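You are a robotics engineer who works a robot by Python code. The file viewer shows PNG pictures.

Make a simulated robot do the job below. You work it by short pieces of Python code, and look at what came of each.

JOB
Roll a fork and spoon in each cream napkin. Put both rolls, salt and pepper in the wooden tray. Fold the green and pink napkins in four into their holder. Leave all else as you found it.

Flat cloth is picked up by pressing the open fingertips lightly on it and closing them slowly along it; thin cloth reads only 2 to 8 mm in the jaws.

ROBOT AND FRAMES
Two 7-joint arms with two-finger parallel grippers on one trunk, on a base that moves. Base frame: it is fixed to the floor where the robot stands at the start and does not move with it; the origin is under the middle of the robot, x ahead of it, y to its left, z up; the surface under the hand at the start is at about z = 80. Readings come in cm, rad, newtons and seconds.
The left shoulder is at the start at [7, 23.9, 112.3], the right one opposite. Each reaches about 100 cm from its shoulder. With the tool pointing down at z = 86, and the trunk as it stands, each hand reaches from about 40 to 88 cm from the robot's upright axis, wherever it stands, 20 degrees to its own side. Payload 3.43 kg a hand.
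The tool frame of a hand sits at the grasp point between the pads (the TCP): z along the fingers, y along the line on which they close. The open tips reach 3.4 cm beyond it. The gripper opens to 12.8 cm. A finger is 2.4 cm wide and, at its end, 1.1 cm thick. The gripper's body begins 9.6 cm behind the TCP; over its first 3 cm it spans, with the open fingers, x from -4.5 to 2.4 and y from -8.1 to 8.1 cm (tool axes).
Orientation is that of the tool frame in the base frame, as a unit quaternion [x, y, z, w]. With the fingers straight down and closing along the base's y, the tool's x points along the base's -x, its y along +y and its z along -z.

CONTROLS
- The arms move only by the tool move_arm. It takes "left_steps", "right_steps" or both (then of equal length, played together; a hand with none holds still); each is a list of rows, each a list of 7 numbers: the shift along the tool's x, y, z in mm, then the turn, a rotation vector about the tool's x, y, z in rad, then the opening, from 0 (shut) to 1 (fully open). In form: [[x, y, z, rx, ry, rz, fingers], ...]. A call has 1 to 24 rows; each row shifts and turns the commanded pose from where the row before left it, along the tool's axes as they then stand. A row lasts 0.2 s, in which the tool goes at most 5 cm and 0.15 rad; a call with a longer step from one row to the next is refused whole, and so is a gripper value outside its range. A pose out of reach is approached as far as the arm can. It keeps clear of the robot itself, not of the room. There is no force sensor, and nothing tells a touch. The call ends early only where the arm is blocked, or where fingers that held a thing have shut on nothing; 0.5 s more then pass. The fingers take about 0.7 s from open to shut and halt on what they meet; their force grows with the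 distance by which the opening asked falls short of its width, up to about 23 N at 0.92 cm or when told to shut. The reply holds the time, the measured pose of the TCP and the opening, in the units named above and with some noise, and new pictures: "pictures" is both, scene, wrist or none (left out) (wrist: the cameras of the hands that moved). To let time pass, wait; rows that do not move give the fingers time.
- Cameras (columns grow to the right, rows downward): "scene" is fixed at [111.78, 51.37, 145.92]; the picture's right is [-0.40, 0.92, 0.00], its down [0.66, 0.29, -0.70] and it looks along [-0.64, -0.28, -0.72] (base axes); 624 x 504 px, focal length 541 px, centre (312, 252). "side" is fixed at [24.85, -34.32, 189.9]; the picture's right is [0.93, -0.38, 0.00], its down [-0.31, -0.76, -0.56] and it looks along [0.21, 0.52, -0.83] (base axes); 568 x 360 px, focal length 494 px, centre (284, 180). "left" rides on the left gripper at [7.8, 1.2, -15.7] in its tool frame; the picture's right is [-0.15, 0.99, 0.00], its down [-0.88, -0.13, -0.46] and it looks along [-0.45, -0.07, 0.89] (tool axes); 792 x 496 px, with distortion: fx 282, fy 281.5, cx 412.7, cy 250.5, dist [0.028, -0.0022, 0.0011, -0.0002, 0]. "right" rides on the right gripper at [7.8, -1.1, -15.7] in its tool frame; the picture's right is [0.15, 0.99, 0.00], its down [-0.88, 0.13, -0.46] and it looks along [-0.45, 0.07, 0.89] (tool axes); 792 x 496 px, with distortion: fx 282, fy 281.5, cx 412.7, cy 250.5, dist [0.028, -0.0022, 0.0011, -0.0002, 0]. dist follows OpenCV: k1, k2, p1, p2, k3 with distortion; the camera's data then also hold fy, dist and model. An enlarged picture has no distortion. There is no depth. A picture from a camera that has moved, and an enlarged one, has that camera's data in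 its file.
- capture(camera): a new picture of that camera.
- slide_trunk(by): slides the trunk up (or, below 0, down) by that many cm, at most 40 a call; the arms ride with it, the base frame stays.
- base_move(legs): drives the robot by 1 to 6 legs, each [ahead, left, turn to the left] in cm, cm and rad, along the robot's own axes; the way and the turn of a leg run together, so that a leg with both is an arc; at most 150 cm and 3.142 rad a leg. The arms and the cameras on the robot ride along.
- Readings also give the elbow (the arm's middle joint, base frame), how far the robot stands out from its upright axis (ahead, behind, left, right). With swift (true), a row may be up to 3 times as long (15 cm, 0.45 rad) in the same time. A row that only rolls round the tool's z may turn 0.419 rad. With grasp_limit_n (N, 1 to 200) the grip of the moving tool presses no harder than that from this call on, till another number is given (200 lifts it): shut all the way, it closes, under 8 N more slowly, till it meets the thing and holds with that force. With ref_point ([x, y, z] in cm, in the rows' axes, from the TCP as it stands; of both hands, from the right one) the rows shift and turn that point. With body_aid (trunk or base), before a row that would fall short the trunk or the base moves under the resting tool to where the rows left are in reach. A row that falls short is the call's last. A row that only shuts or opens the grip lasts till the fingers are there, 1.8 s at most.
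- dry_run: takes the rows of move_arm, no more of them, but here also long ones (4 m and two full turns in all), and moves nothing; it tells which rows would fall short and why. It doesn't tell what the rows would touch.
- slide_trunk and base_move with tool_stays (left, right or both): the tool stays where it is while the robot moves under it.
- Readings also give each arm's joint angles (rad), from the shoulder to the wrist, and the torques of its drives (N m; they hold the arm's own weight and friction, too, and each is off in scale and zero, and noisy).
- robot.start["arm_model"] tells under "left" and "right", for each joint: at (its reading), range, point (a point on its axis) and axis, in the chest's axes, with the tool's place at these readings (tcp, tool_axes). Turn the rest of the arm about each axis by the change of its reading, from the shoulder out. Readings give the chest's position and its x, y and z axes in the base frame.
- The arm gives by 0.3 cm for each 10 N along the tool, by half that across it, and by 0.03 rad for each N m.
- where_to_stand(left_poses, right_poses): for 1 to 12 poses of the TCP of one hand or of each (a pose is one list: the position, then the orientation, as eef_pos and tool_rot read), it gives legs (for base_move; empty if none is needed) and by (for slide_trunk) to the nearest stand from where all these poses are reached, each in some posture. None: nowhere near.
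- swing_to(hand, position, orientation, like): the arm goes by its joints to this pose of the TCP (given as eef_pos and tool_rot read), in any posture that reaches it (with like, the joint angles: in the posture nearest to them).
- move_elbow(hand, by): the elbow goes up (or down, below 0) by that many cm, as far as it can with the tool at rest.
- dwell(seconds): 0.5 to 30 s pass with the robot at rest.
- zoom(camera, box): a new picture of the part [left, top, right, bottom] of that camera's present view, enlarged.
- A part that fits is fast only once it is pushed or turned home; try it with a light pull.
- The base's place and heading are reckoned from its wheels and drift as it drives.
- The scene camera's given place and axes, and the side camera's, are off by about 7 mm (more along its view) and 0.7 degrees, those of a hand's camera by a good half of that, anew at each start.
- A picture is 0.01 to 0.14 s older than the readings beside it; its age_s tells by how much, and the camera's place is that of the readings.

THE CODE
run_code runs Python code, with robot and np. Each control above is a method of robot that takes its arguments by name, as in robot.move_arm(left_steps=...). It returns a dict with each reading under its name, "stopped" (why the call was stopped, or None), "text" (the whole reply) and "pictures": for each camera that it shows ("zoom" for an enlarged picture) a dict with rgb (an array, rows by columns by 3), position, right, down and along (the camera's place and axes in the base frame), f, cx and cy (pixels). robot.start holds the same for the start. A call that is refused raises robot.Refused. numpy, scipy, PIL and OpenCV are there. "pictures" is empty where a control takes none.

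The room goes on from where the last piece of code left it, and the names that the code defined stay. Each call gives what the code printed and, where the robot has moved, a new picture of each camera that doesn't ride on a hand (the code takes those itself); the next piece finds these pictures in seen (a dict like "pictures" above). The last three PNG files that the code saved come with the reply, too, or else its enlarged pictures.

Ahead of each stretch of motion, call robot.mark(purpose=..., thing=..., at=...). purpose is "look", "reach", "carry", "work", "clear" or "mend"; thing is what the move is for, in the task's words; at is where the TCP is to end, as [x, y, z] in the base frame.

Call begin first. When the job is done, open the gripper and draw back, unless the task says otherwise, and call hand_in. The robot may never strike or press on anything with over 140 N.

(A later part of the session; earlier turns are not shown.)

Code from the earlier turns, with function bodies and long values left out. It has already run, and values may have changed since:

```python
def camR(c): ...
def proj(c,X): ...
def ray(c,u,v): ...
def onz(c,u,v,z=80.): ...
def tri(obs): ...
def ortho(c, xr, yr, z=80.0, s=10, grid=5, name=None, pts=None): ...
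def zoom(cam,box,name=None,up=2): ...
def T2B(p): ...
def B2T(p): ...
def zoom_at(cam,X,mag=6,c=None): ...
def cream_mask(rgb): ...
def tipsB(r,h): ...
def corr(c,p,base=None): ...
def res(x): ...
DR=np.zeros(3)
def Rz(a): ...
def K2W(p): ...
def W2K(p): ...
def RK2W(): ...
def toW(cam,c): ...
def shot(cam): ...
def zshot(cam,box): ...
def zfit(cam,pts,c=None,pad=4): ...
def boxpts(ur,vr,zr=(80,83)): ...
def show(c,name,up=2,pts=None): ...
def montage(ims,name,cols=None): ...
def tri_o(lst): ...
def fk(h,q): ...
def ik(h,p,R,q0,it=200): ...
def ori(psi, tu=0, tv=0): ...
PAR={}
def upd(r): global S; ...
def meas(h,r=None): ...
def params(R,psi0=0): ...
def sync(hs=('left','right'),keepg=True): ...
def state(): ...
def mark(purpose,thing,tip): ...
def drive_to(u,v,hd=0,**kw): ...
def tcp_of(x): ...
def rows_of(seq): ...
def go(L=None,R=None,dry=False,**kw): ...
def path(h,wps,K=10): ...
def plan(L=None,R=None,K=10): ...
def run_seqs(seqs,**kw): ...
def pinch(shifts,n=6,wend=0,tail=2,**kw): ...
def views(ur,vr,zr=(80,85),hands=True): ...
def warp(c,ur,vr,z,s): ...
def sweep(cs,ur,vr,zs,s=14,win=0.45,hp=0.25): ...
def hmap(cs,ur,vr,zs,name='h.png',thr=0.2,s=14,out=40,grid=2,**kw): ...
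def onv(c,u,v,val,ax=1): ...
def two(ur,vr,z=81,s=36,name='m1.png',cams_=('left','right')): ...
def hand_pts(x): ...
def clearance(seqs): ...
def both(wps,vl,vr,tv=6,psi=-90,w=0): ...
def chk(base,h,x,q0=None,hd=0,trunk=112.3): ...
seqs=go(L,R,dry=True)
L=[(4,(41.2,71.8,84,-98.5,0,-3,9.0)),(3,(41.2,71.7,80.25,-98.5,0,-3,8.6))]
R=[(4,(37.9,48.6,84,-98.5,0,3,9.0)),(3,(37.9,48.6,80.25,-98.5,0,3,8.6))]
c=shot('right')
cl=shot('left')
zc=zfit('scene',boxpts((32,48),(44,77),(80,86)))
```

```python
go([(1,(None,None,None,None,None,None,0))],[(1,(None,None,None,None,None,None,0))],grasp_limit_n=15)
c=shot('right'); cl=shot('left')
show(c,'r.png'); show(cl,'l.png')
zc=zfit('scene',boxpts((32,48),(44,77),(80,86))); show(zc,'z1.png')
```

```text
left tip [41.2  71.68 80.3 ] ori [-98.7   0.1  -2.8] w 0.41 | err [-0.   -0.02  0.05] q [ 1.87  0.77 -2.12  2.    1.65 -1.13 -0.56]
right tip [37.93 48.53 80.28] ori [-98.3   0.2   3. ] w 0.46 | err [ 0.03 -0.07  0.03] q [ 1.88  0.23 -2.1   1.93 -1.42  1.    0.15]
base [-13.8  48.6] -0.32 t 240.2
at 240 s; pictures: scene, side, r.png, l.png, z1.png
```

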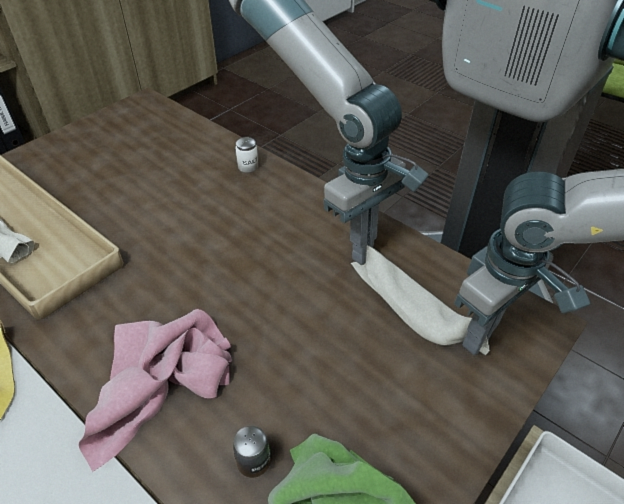

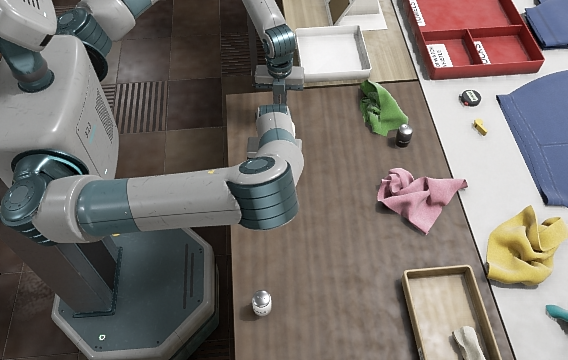

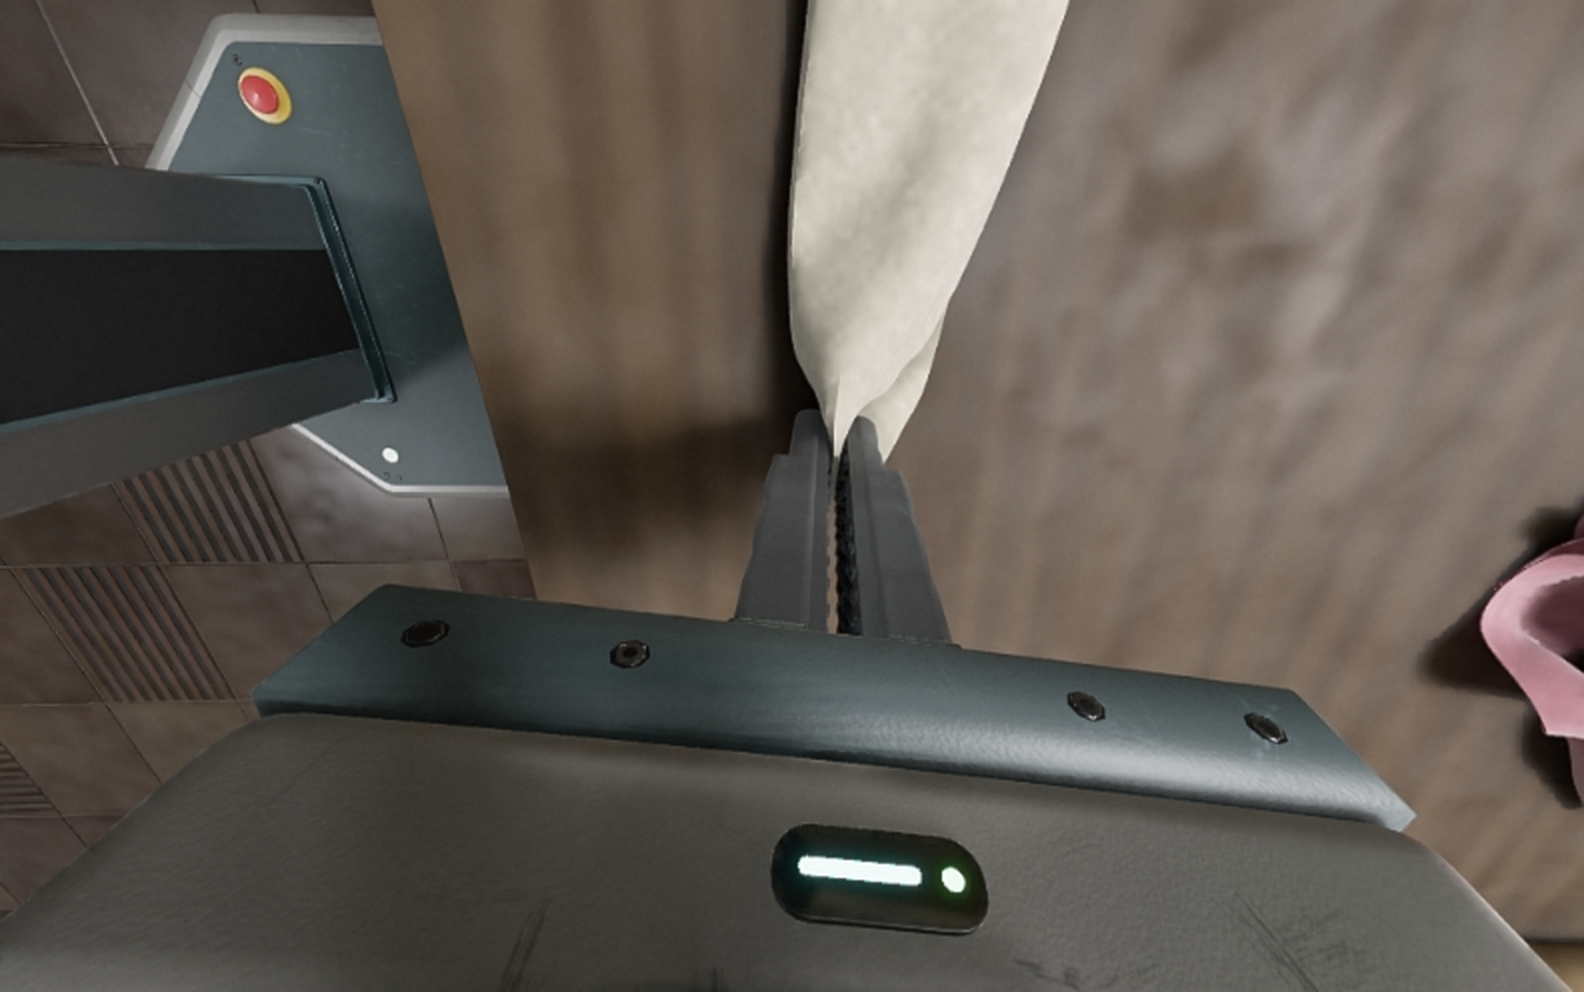

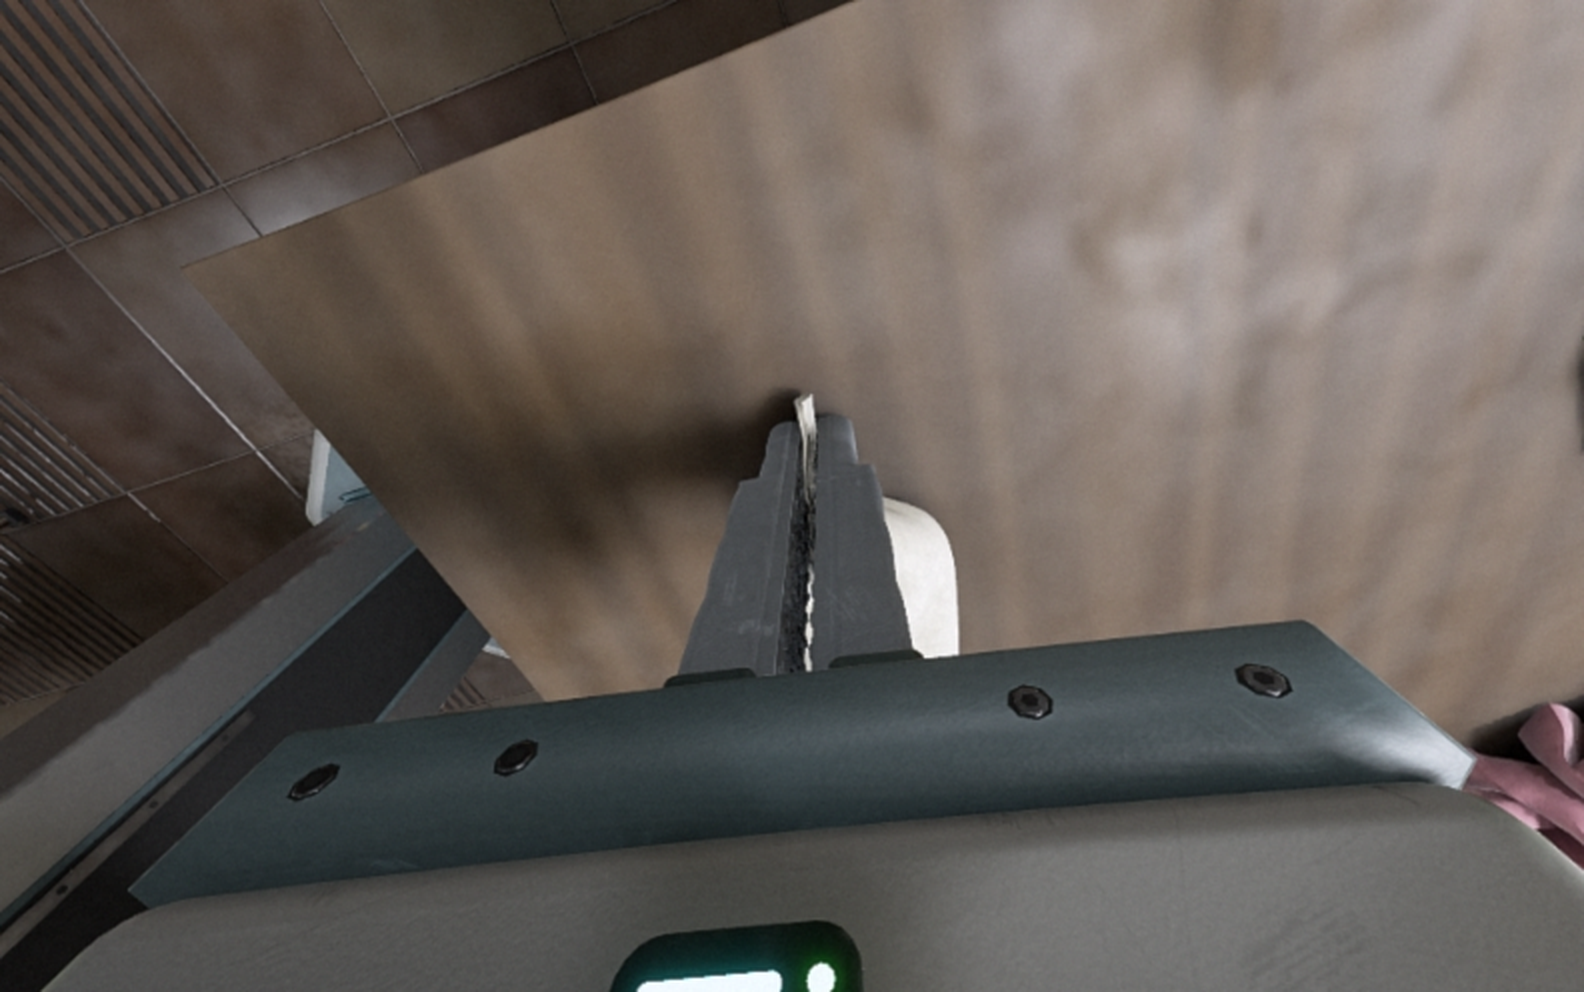

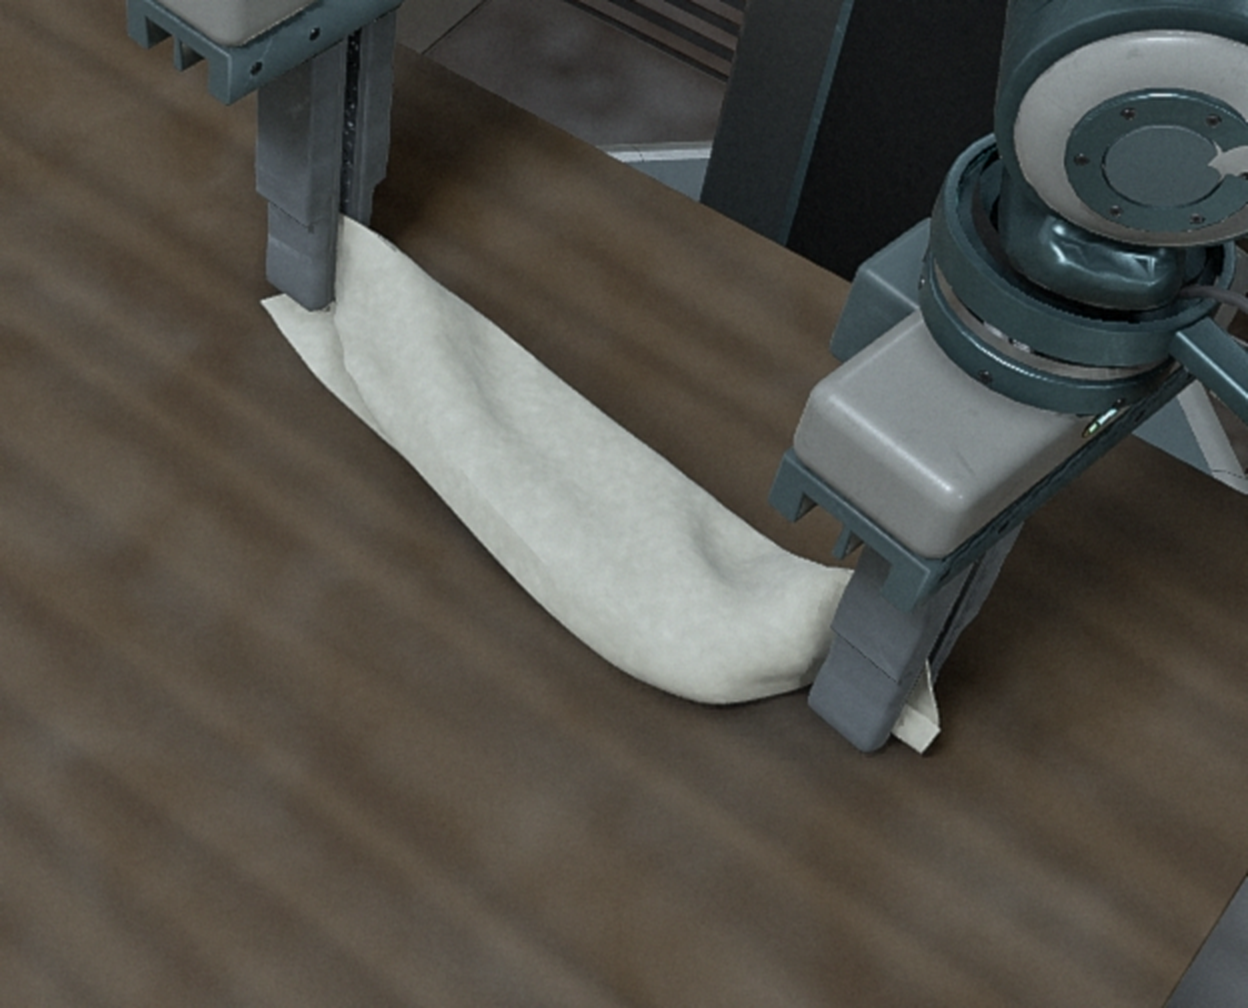

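```python
mark('carry','second roll of fork and spoon',(52.2,47.6,93))
L=[(5,(42.2,71.4,85.5,-97,0,-3,0))]
R=[(5,(39.4,48.2,85.5,-97,0,3,0))]
go(L,R)
c=shot('right'); 
show(c,'r.png')
zc=zfit('scene',boxpts((32,48),(44,77),(80,90))); show(zc,'z1.png')
```

```text
left tip [42.2  71.36 85.47] ori [-97.   0.  -3.] w 0.41 | err [ 0.   -0.04 -0.03] q [ 1.95  0.77 -2.08  1.98  1.75 -1.2  -0.58]
right tip [39.41 48.19 85.44] ori [-97.3  -0.    2.8] w 0.46 | err [ 0.01 -0.01 -0.06] q [ 1.94  0.26 -2.04  1.89 -1.32  1.08  0.04]
base [-13.8  48.6] -0.32 t 241.8
at 242 s; pictures: scene, side, r.png, z1.png
```

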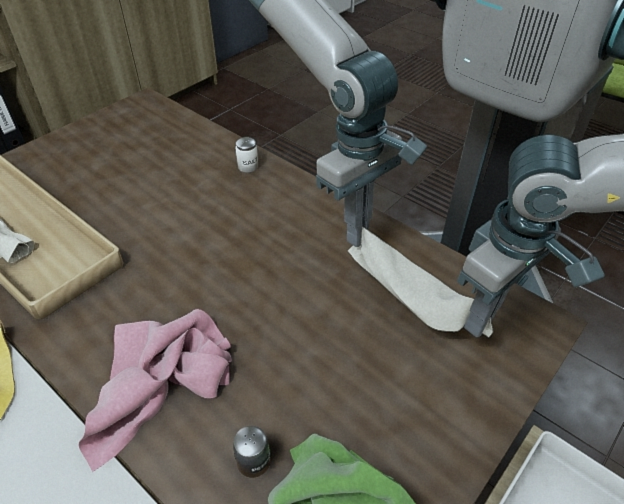

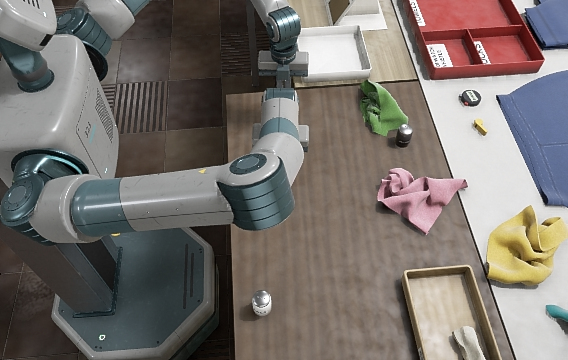

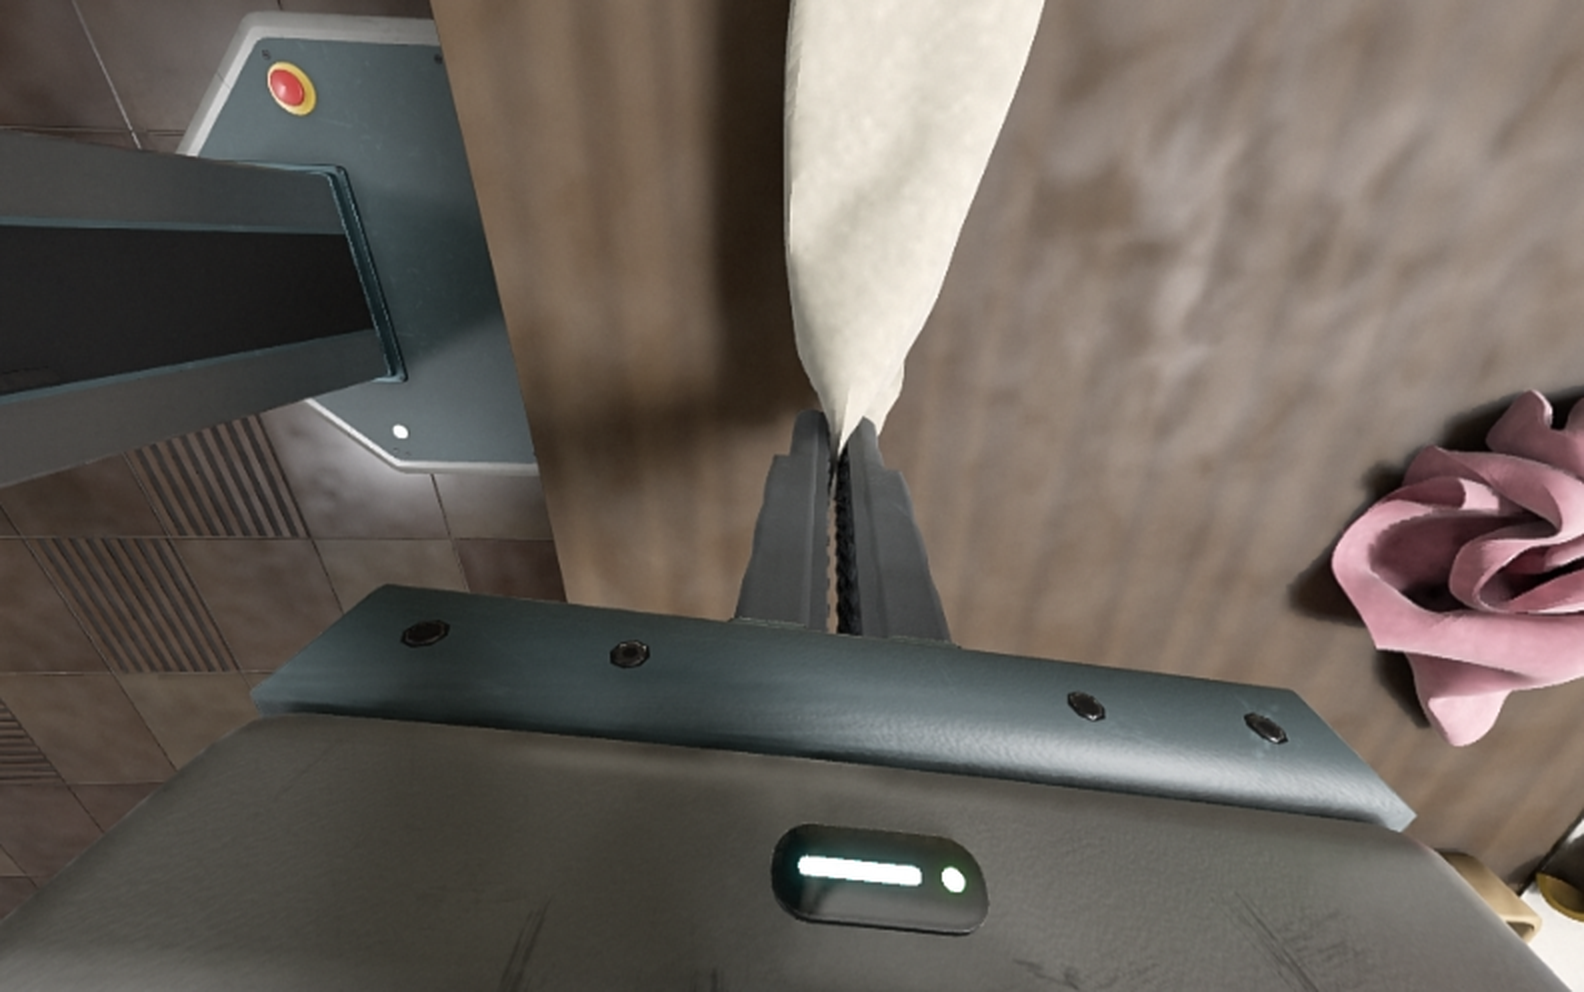

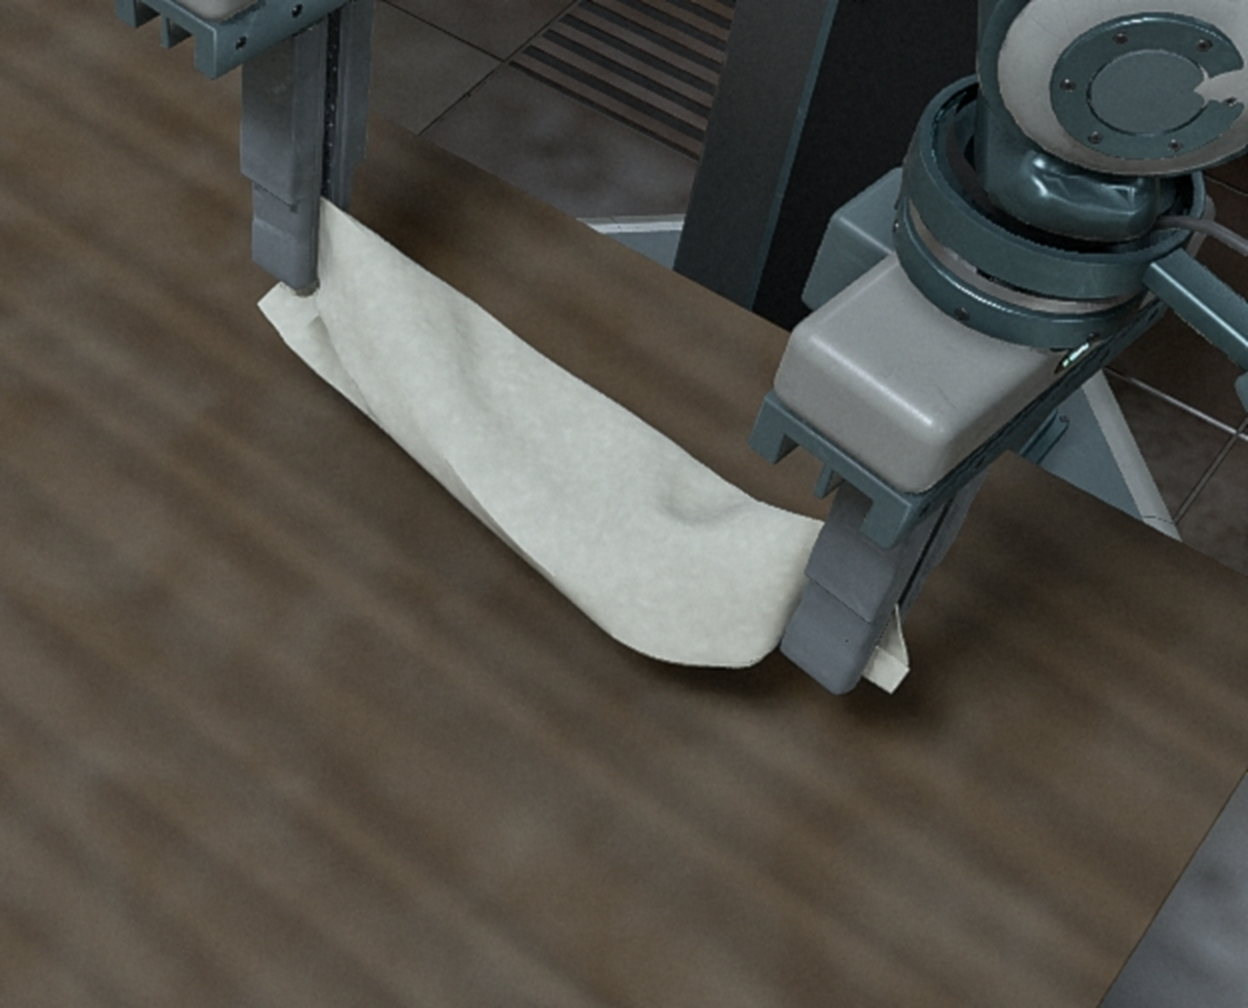

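```python
L=[(3,(43.5,69.5,90.5,-96,0,-3,0)),(8,(53.2,47.8,92.5,-90,0,-3,0))]
R=[(3,(41.1,46.25,90.5,-96,0,3,0)),(8,(53.2,24.45,92.5,-90,0,3,0))]
seqs=go(L,R,dry=True); print(clearance(seqs))
go(L,R)
zc=zfit('scene',boxpts((46,60),(20,52),(82,96))); show(zc,'z1.png')
c=shot('right'); show(c,'r.png')
```

```text
left rows 12 max step 40.2 0.016
right rows 12 max step 41.9 0.016
every row is in reach
[9.5 9.5 9.5 9.5 9.5 9.5 9.5 9.5 9.5 9.5 9.5 9.5 9.5]
left tip [53.22 47.64 92.47] ori [-90.2   0.3  -2.7] w 0.41 | err [ 0.02 -0.16 -0.03] q [ 1.92  0.18 -1.94  1.36  1.99 -1.31 -0.5 ]
right tip [53.22 24.25 92.39] ori [-90.   -0.1   2.8] w 0.46 | err [ 0.02 -0.2  -0.11] q [ 1.97  0.64 -2.03  1.54 -1.21  1.34 -0.78]
base [-13.8  48.6] -0.32 t 245.6
at 246 s; pictures: scene, side, z1.png, r.png
```

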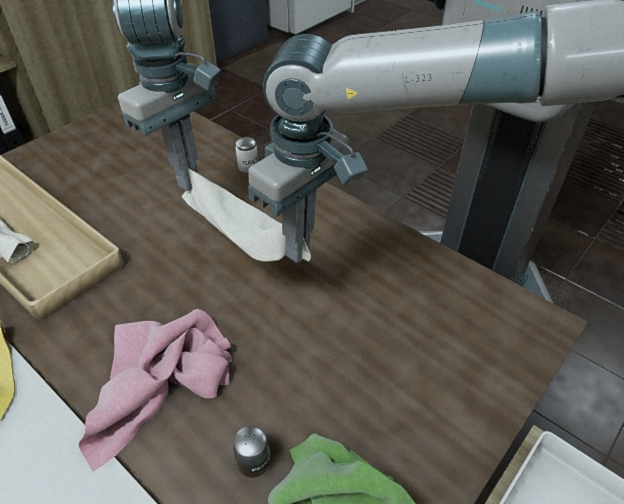

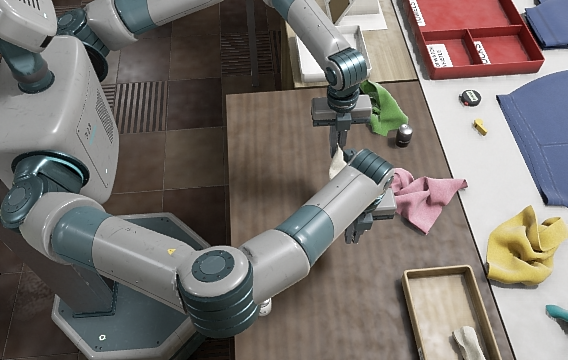

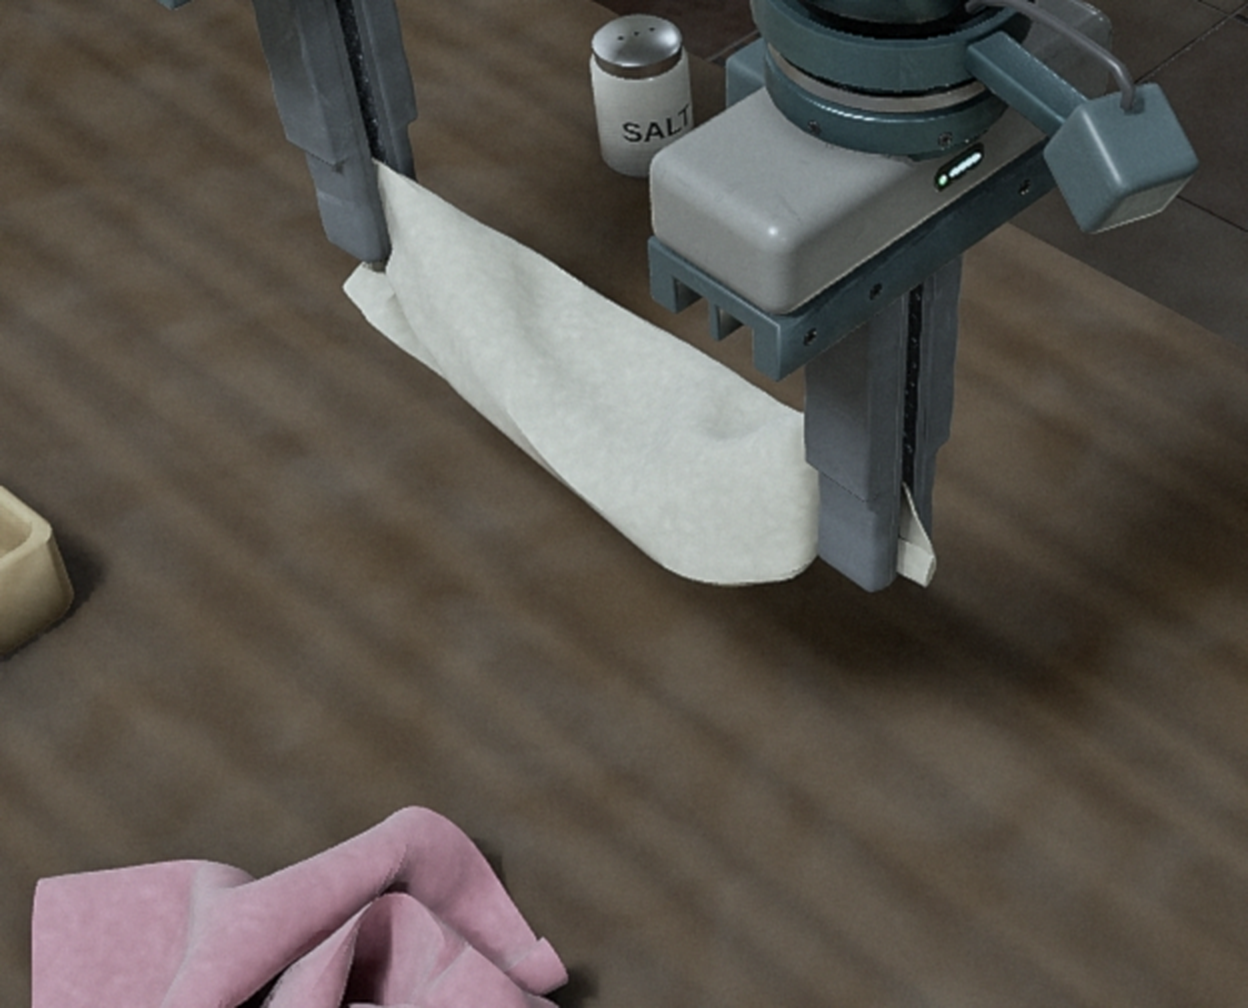

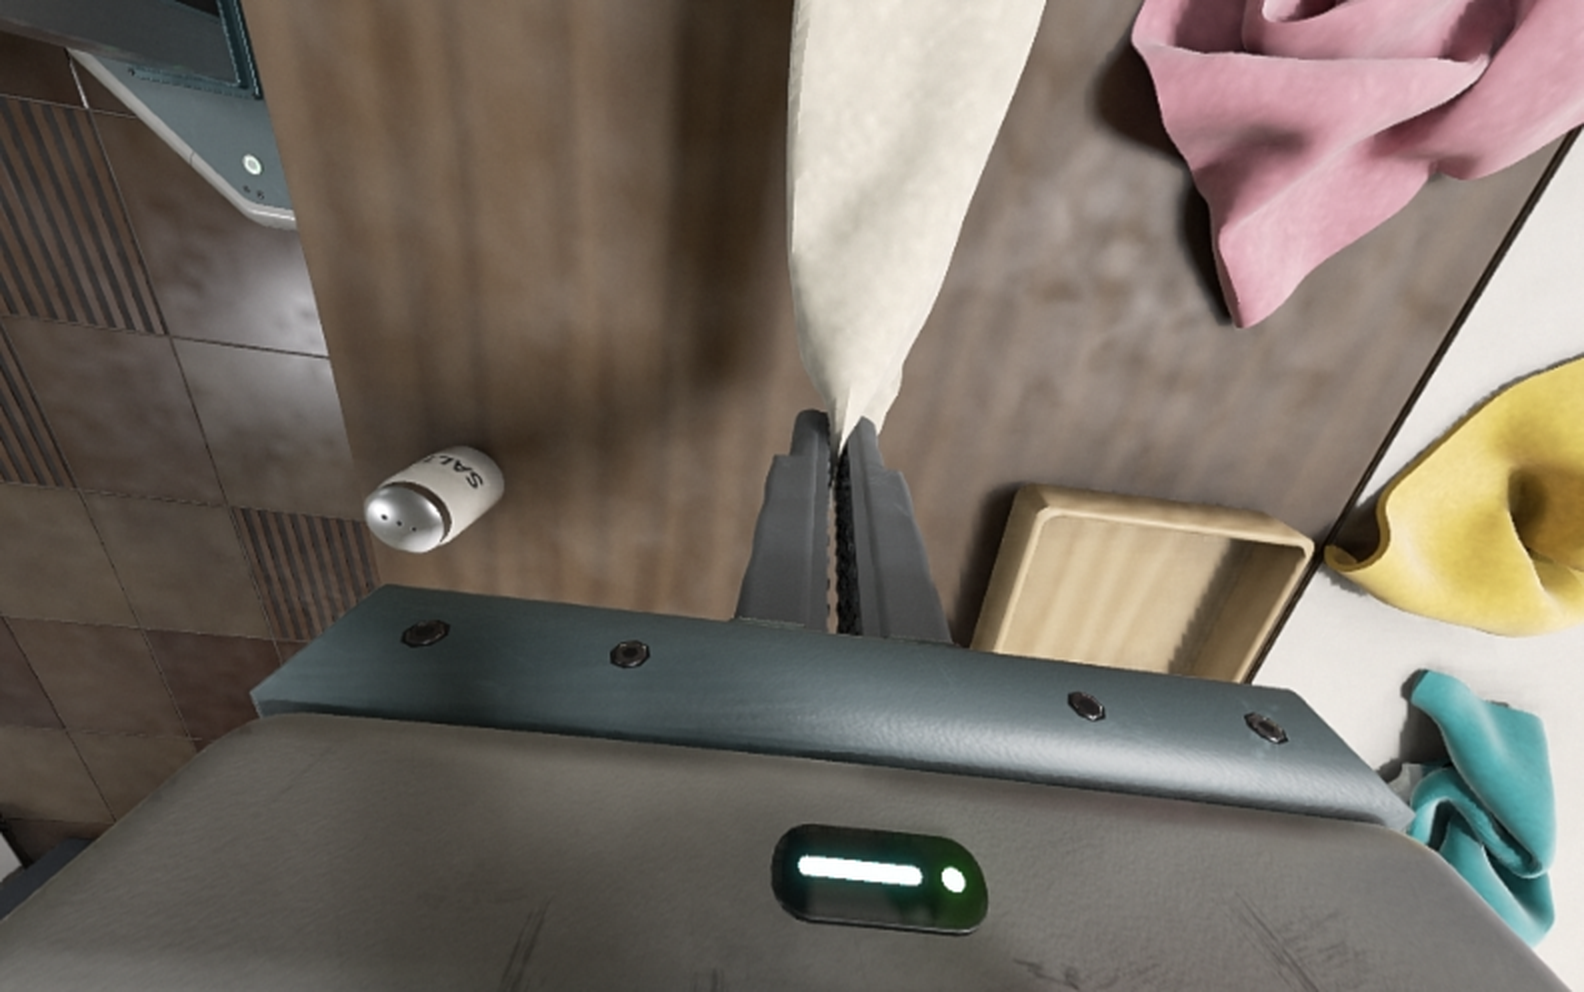

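```python
PINKV=[c,shot('left')]
mark('carry','second roll of fork and spoon',(68,3.2,92.5))
drive_to(0.5,4)
state()
c=shot('right'); cl=shot('left')
ortho(c,(60,86),(-28,-2),z=84,s=25,grid=2,name='o1.png')
ortho(cl,(60,86),(-5,21),z=84,s=25,grid=2,name='o2.png')
```

```text
leg [ 1.4390e+01 -4.4536e+01  6.0000e-03]
left tip [68.21  2.41 92.47] ori [-89.8   0.4  -2.8] w 0.41 | err [0. 0. 0.] q [ 1.92  0.18 -1.94  1.36  1.99 -1.31 -0.5 ]
right tip [ 68.41 -20.99  92.44] ori [-89.5  -0.    2.9] w 0.46 | err [0. 0. 0.] q [ 1.97  0.64 -2.03  1.54 -1.21  1.34 -0.78]
base [1.2 3.1] 0.31 t 277.5
at 278 s; pictures: scene, side, o1.png, o2.png
```

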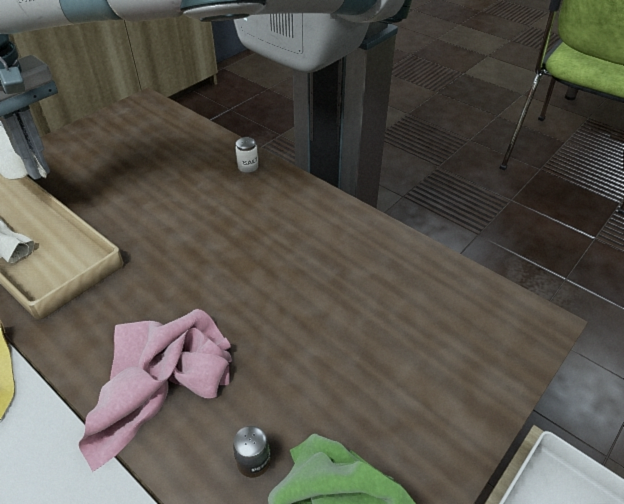

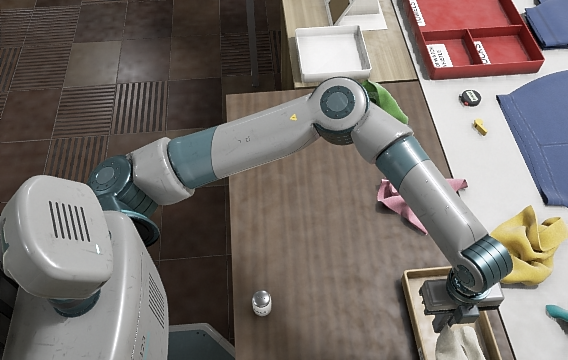

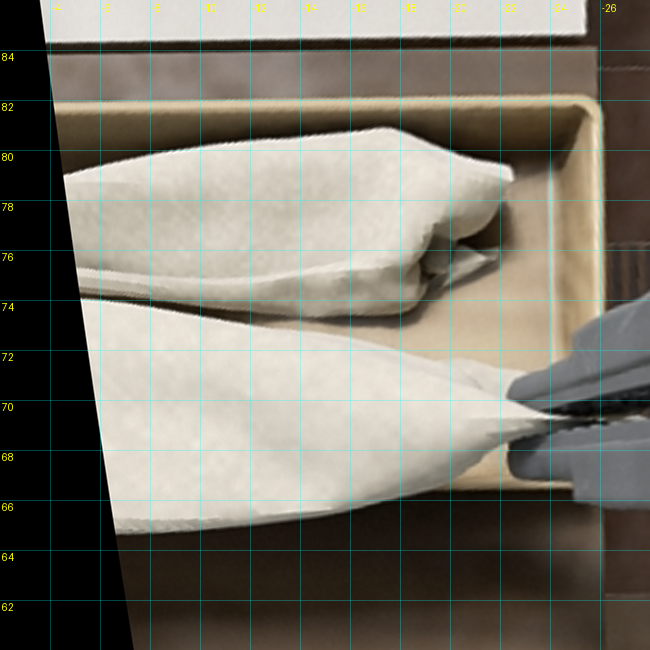

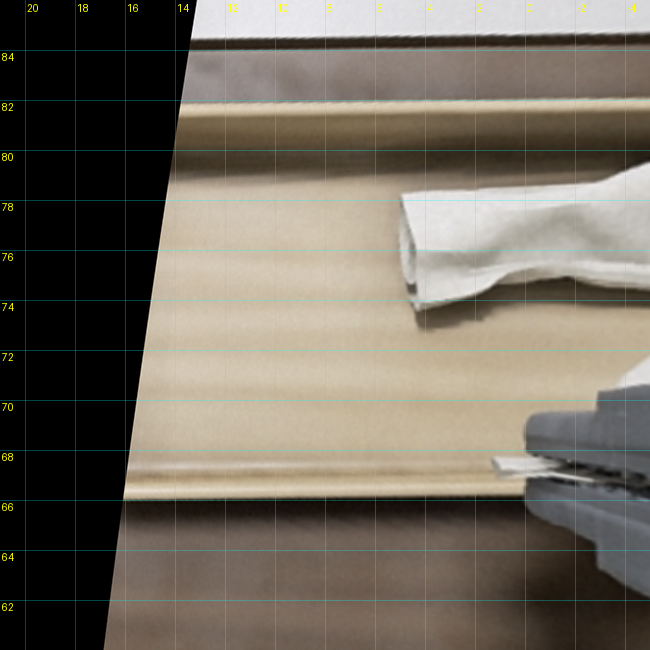

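```python
DR[0]-=1.35; DR[1]+=1.25; sync(); PAR['left'][6]=0; PAR['right'][6]=0
mark('carry','second roll of fork and spoon',(69.1,3.2,81.3))
L=[(3,(69.4,3.2,88.8,-90,0,-3,0)),(4,(69.4,3.2,84.0,-90,0,-3,0)),(3,(69.1,3.2,81.3,-90,0,-3,0))]
R=[(3,(69.9,-20.15,88.0,-90,0,3,0)),(4,(69.9,-20.15,83.5,-90,0,3,0)),(3,(69.3,-20.15,81.3,-90,0,3,0))]
go(L,R)
c=shot('right'); cl=shot('left')
show(c,'r.png'); show(cl,'l.png')
zc=zfit('scene',boxpts((64,80),(-10,12),(80,88))); show(zc,'z1.png')
```

```text
left tip [69.11  3.15 81.32] ori [-89.7  -0.2  -3.1] w 0.41 | err [ 0.01 -0.05  0.02] q [ 1.75  0.13 -2.    1.25  1.91 -1.2  -0.55]
right tip [ 69.33 -20.09  81.33] ori [-90.   -0.1   2.9] w 0.46 | err [0.03 0.06 0.03] q [ 1.79  0.6  -2.05  1.46 -1.3   1.21 -0.81]
base [-0.1  4.4] 0.31 t 280.8
at 281 s; pictures: scene, side, r.png, l.png, z1.png
```

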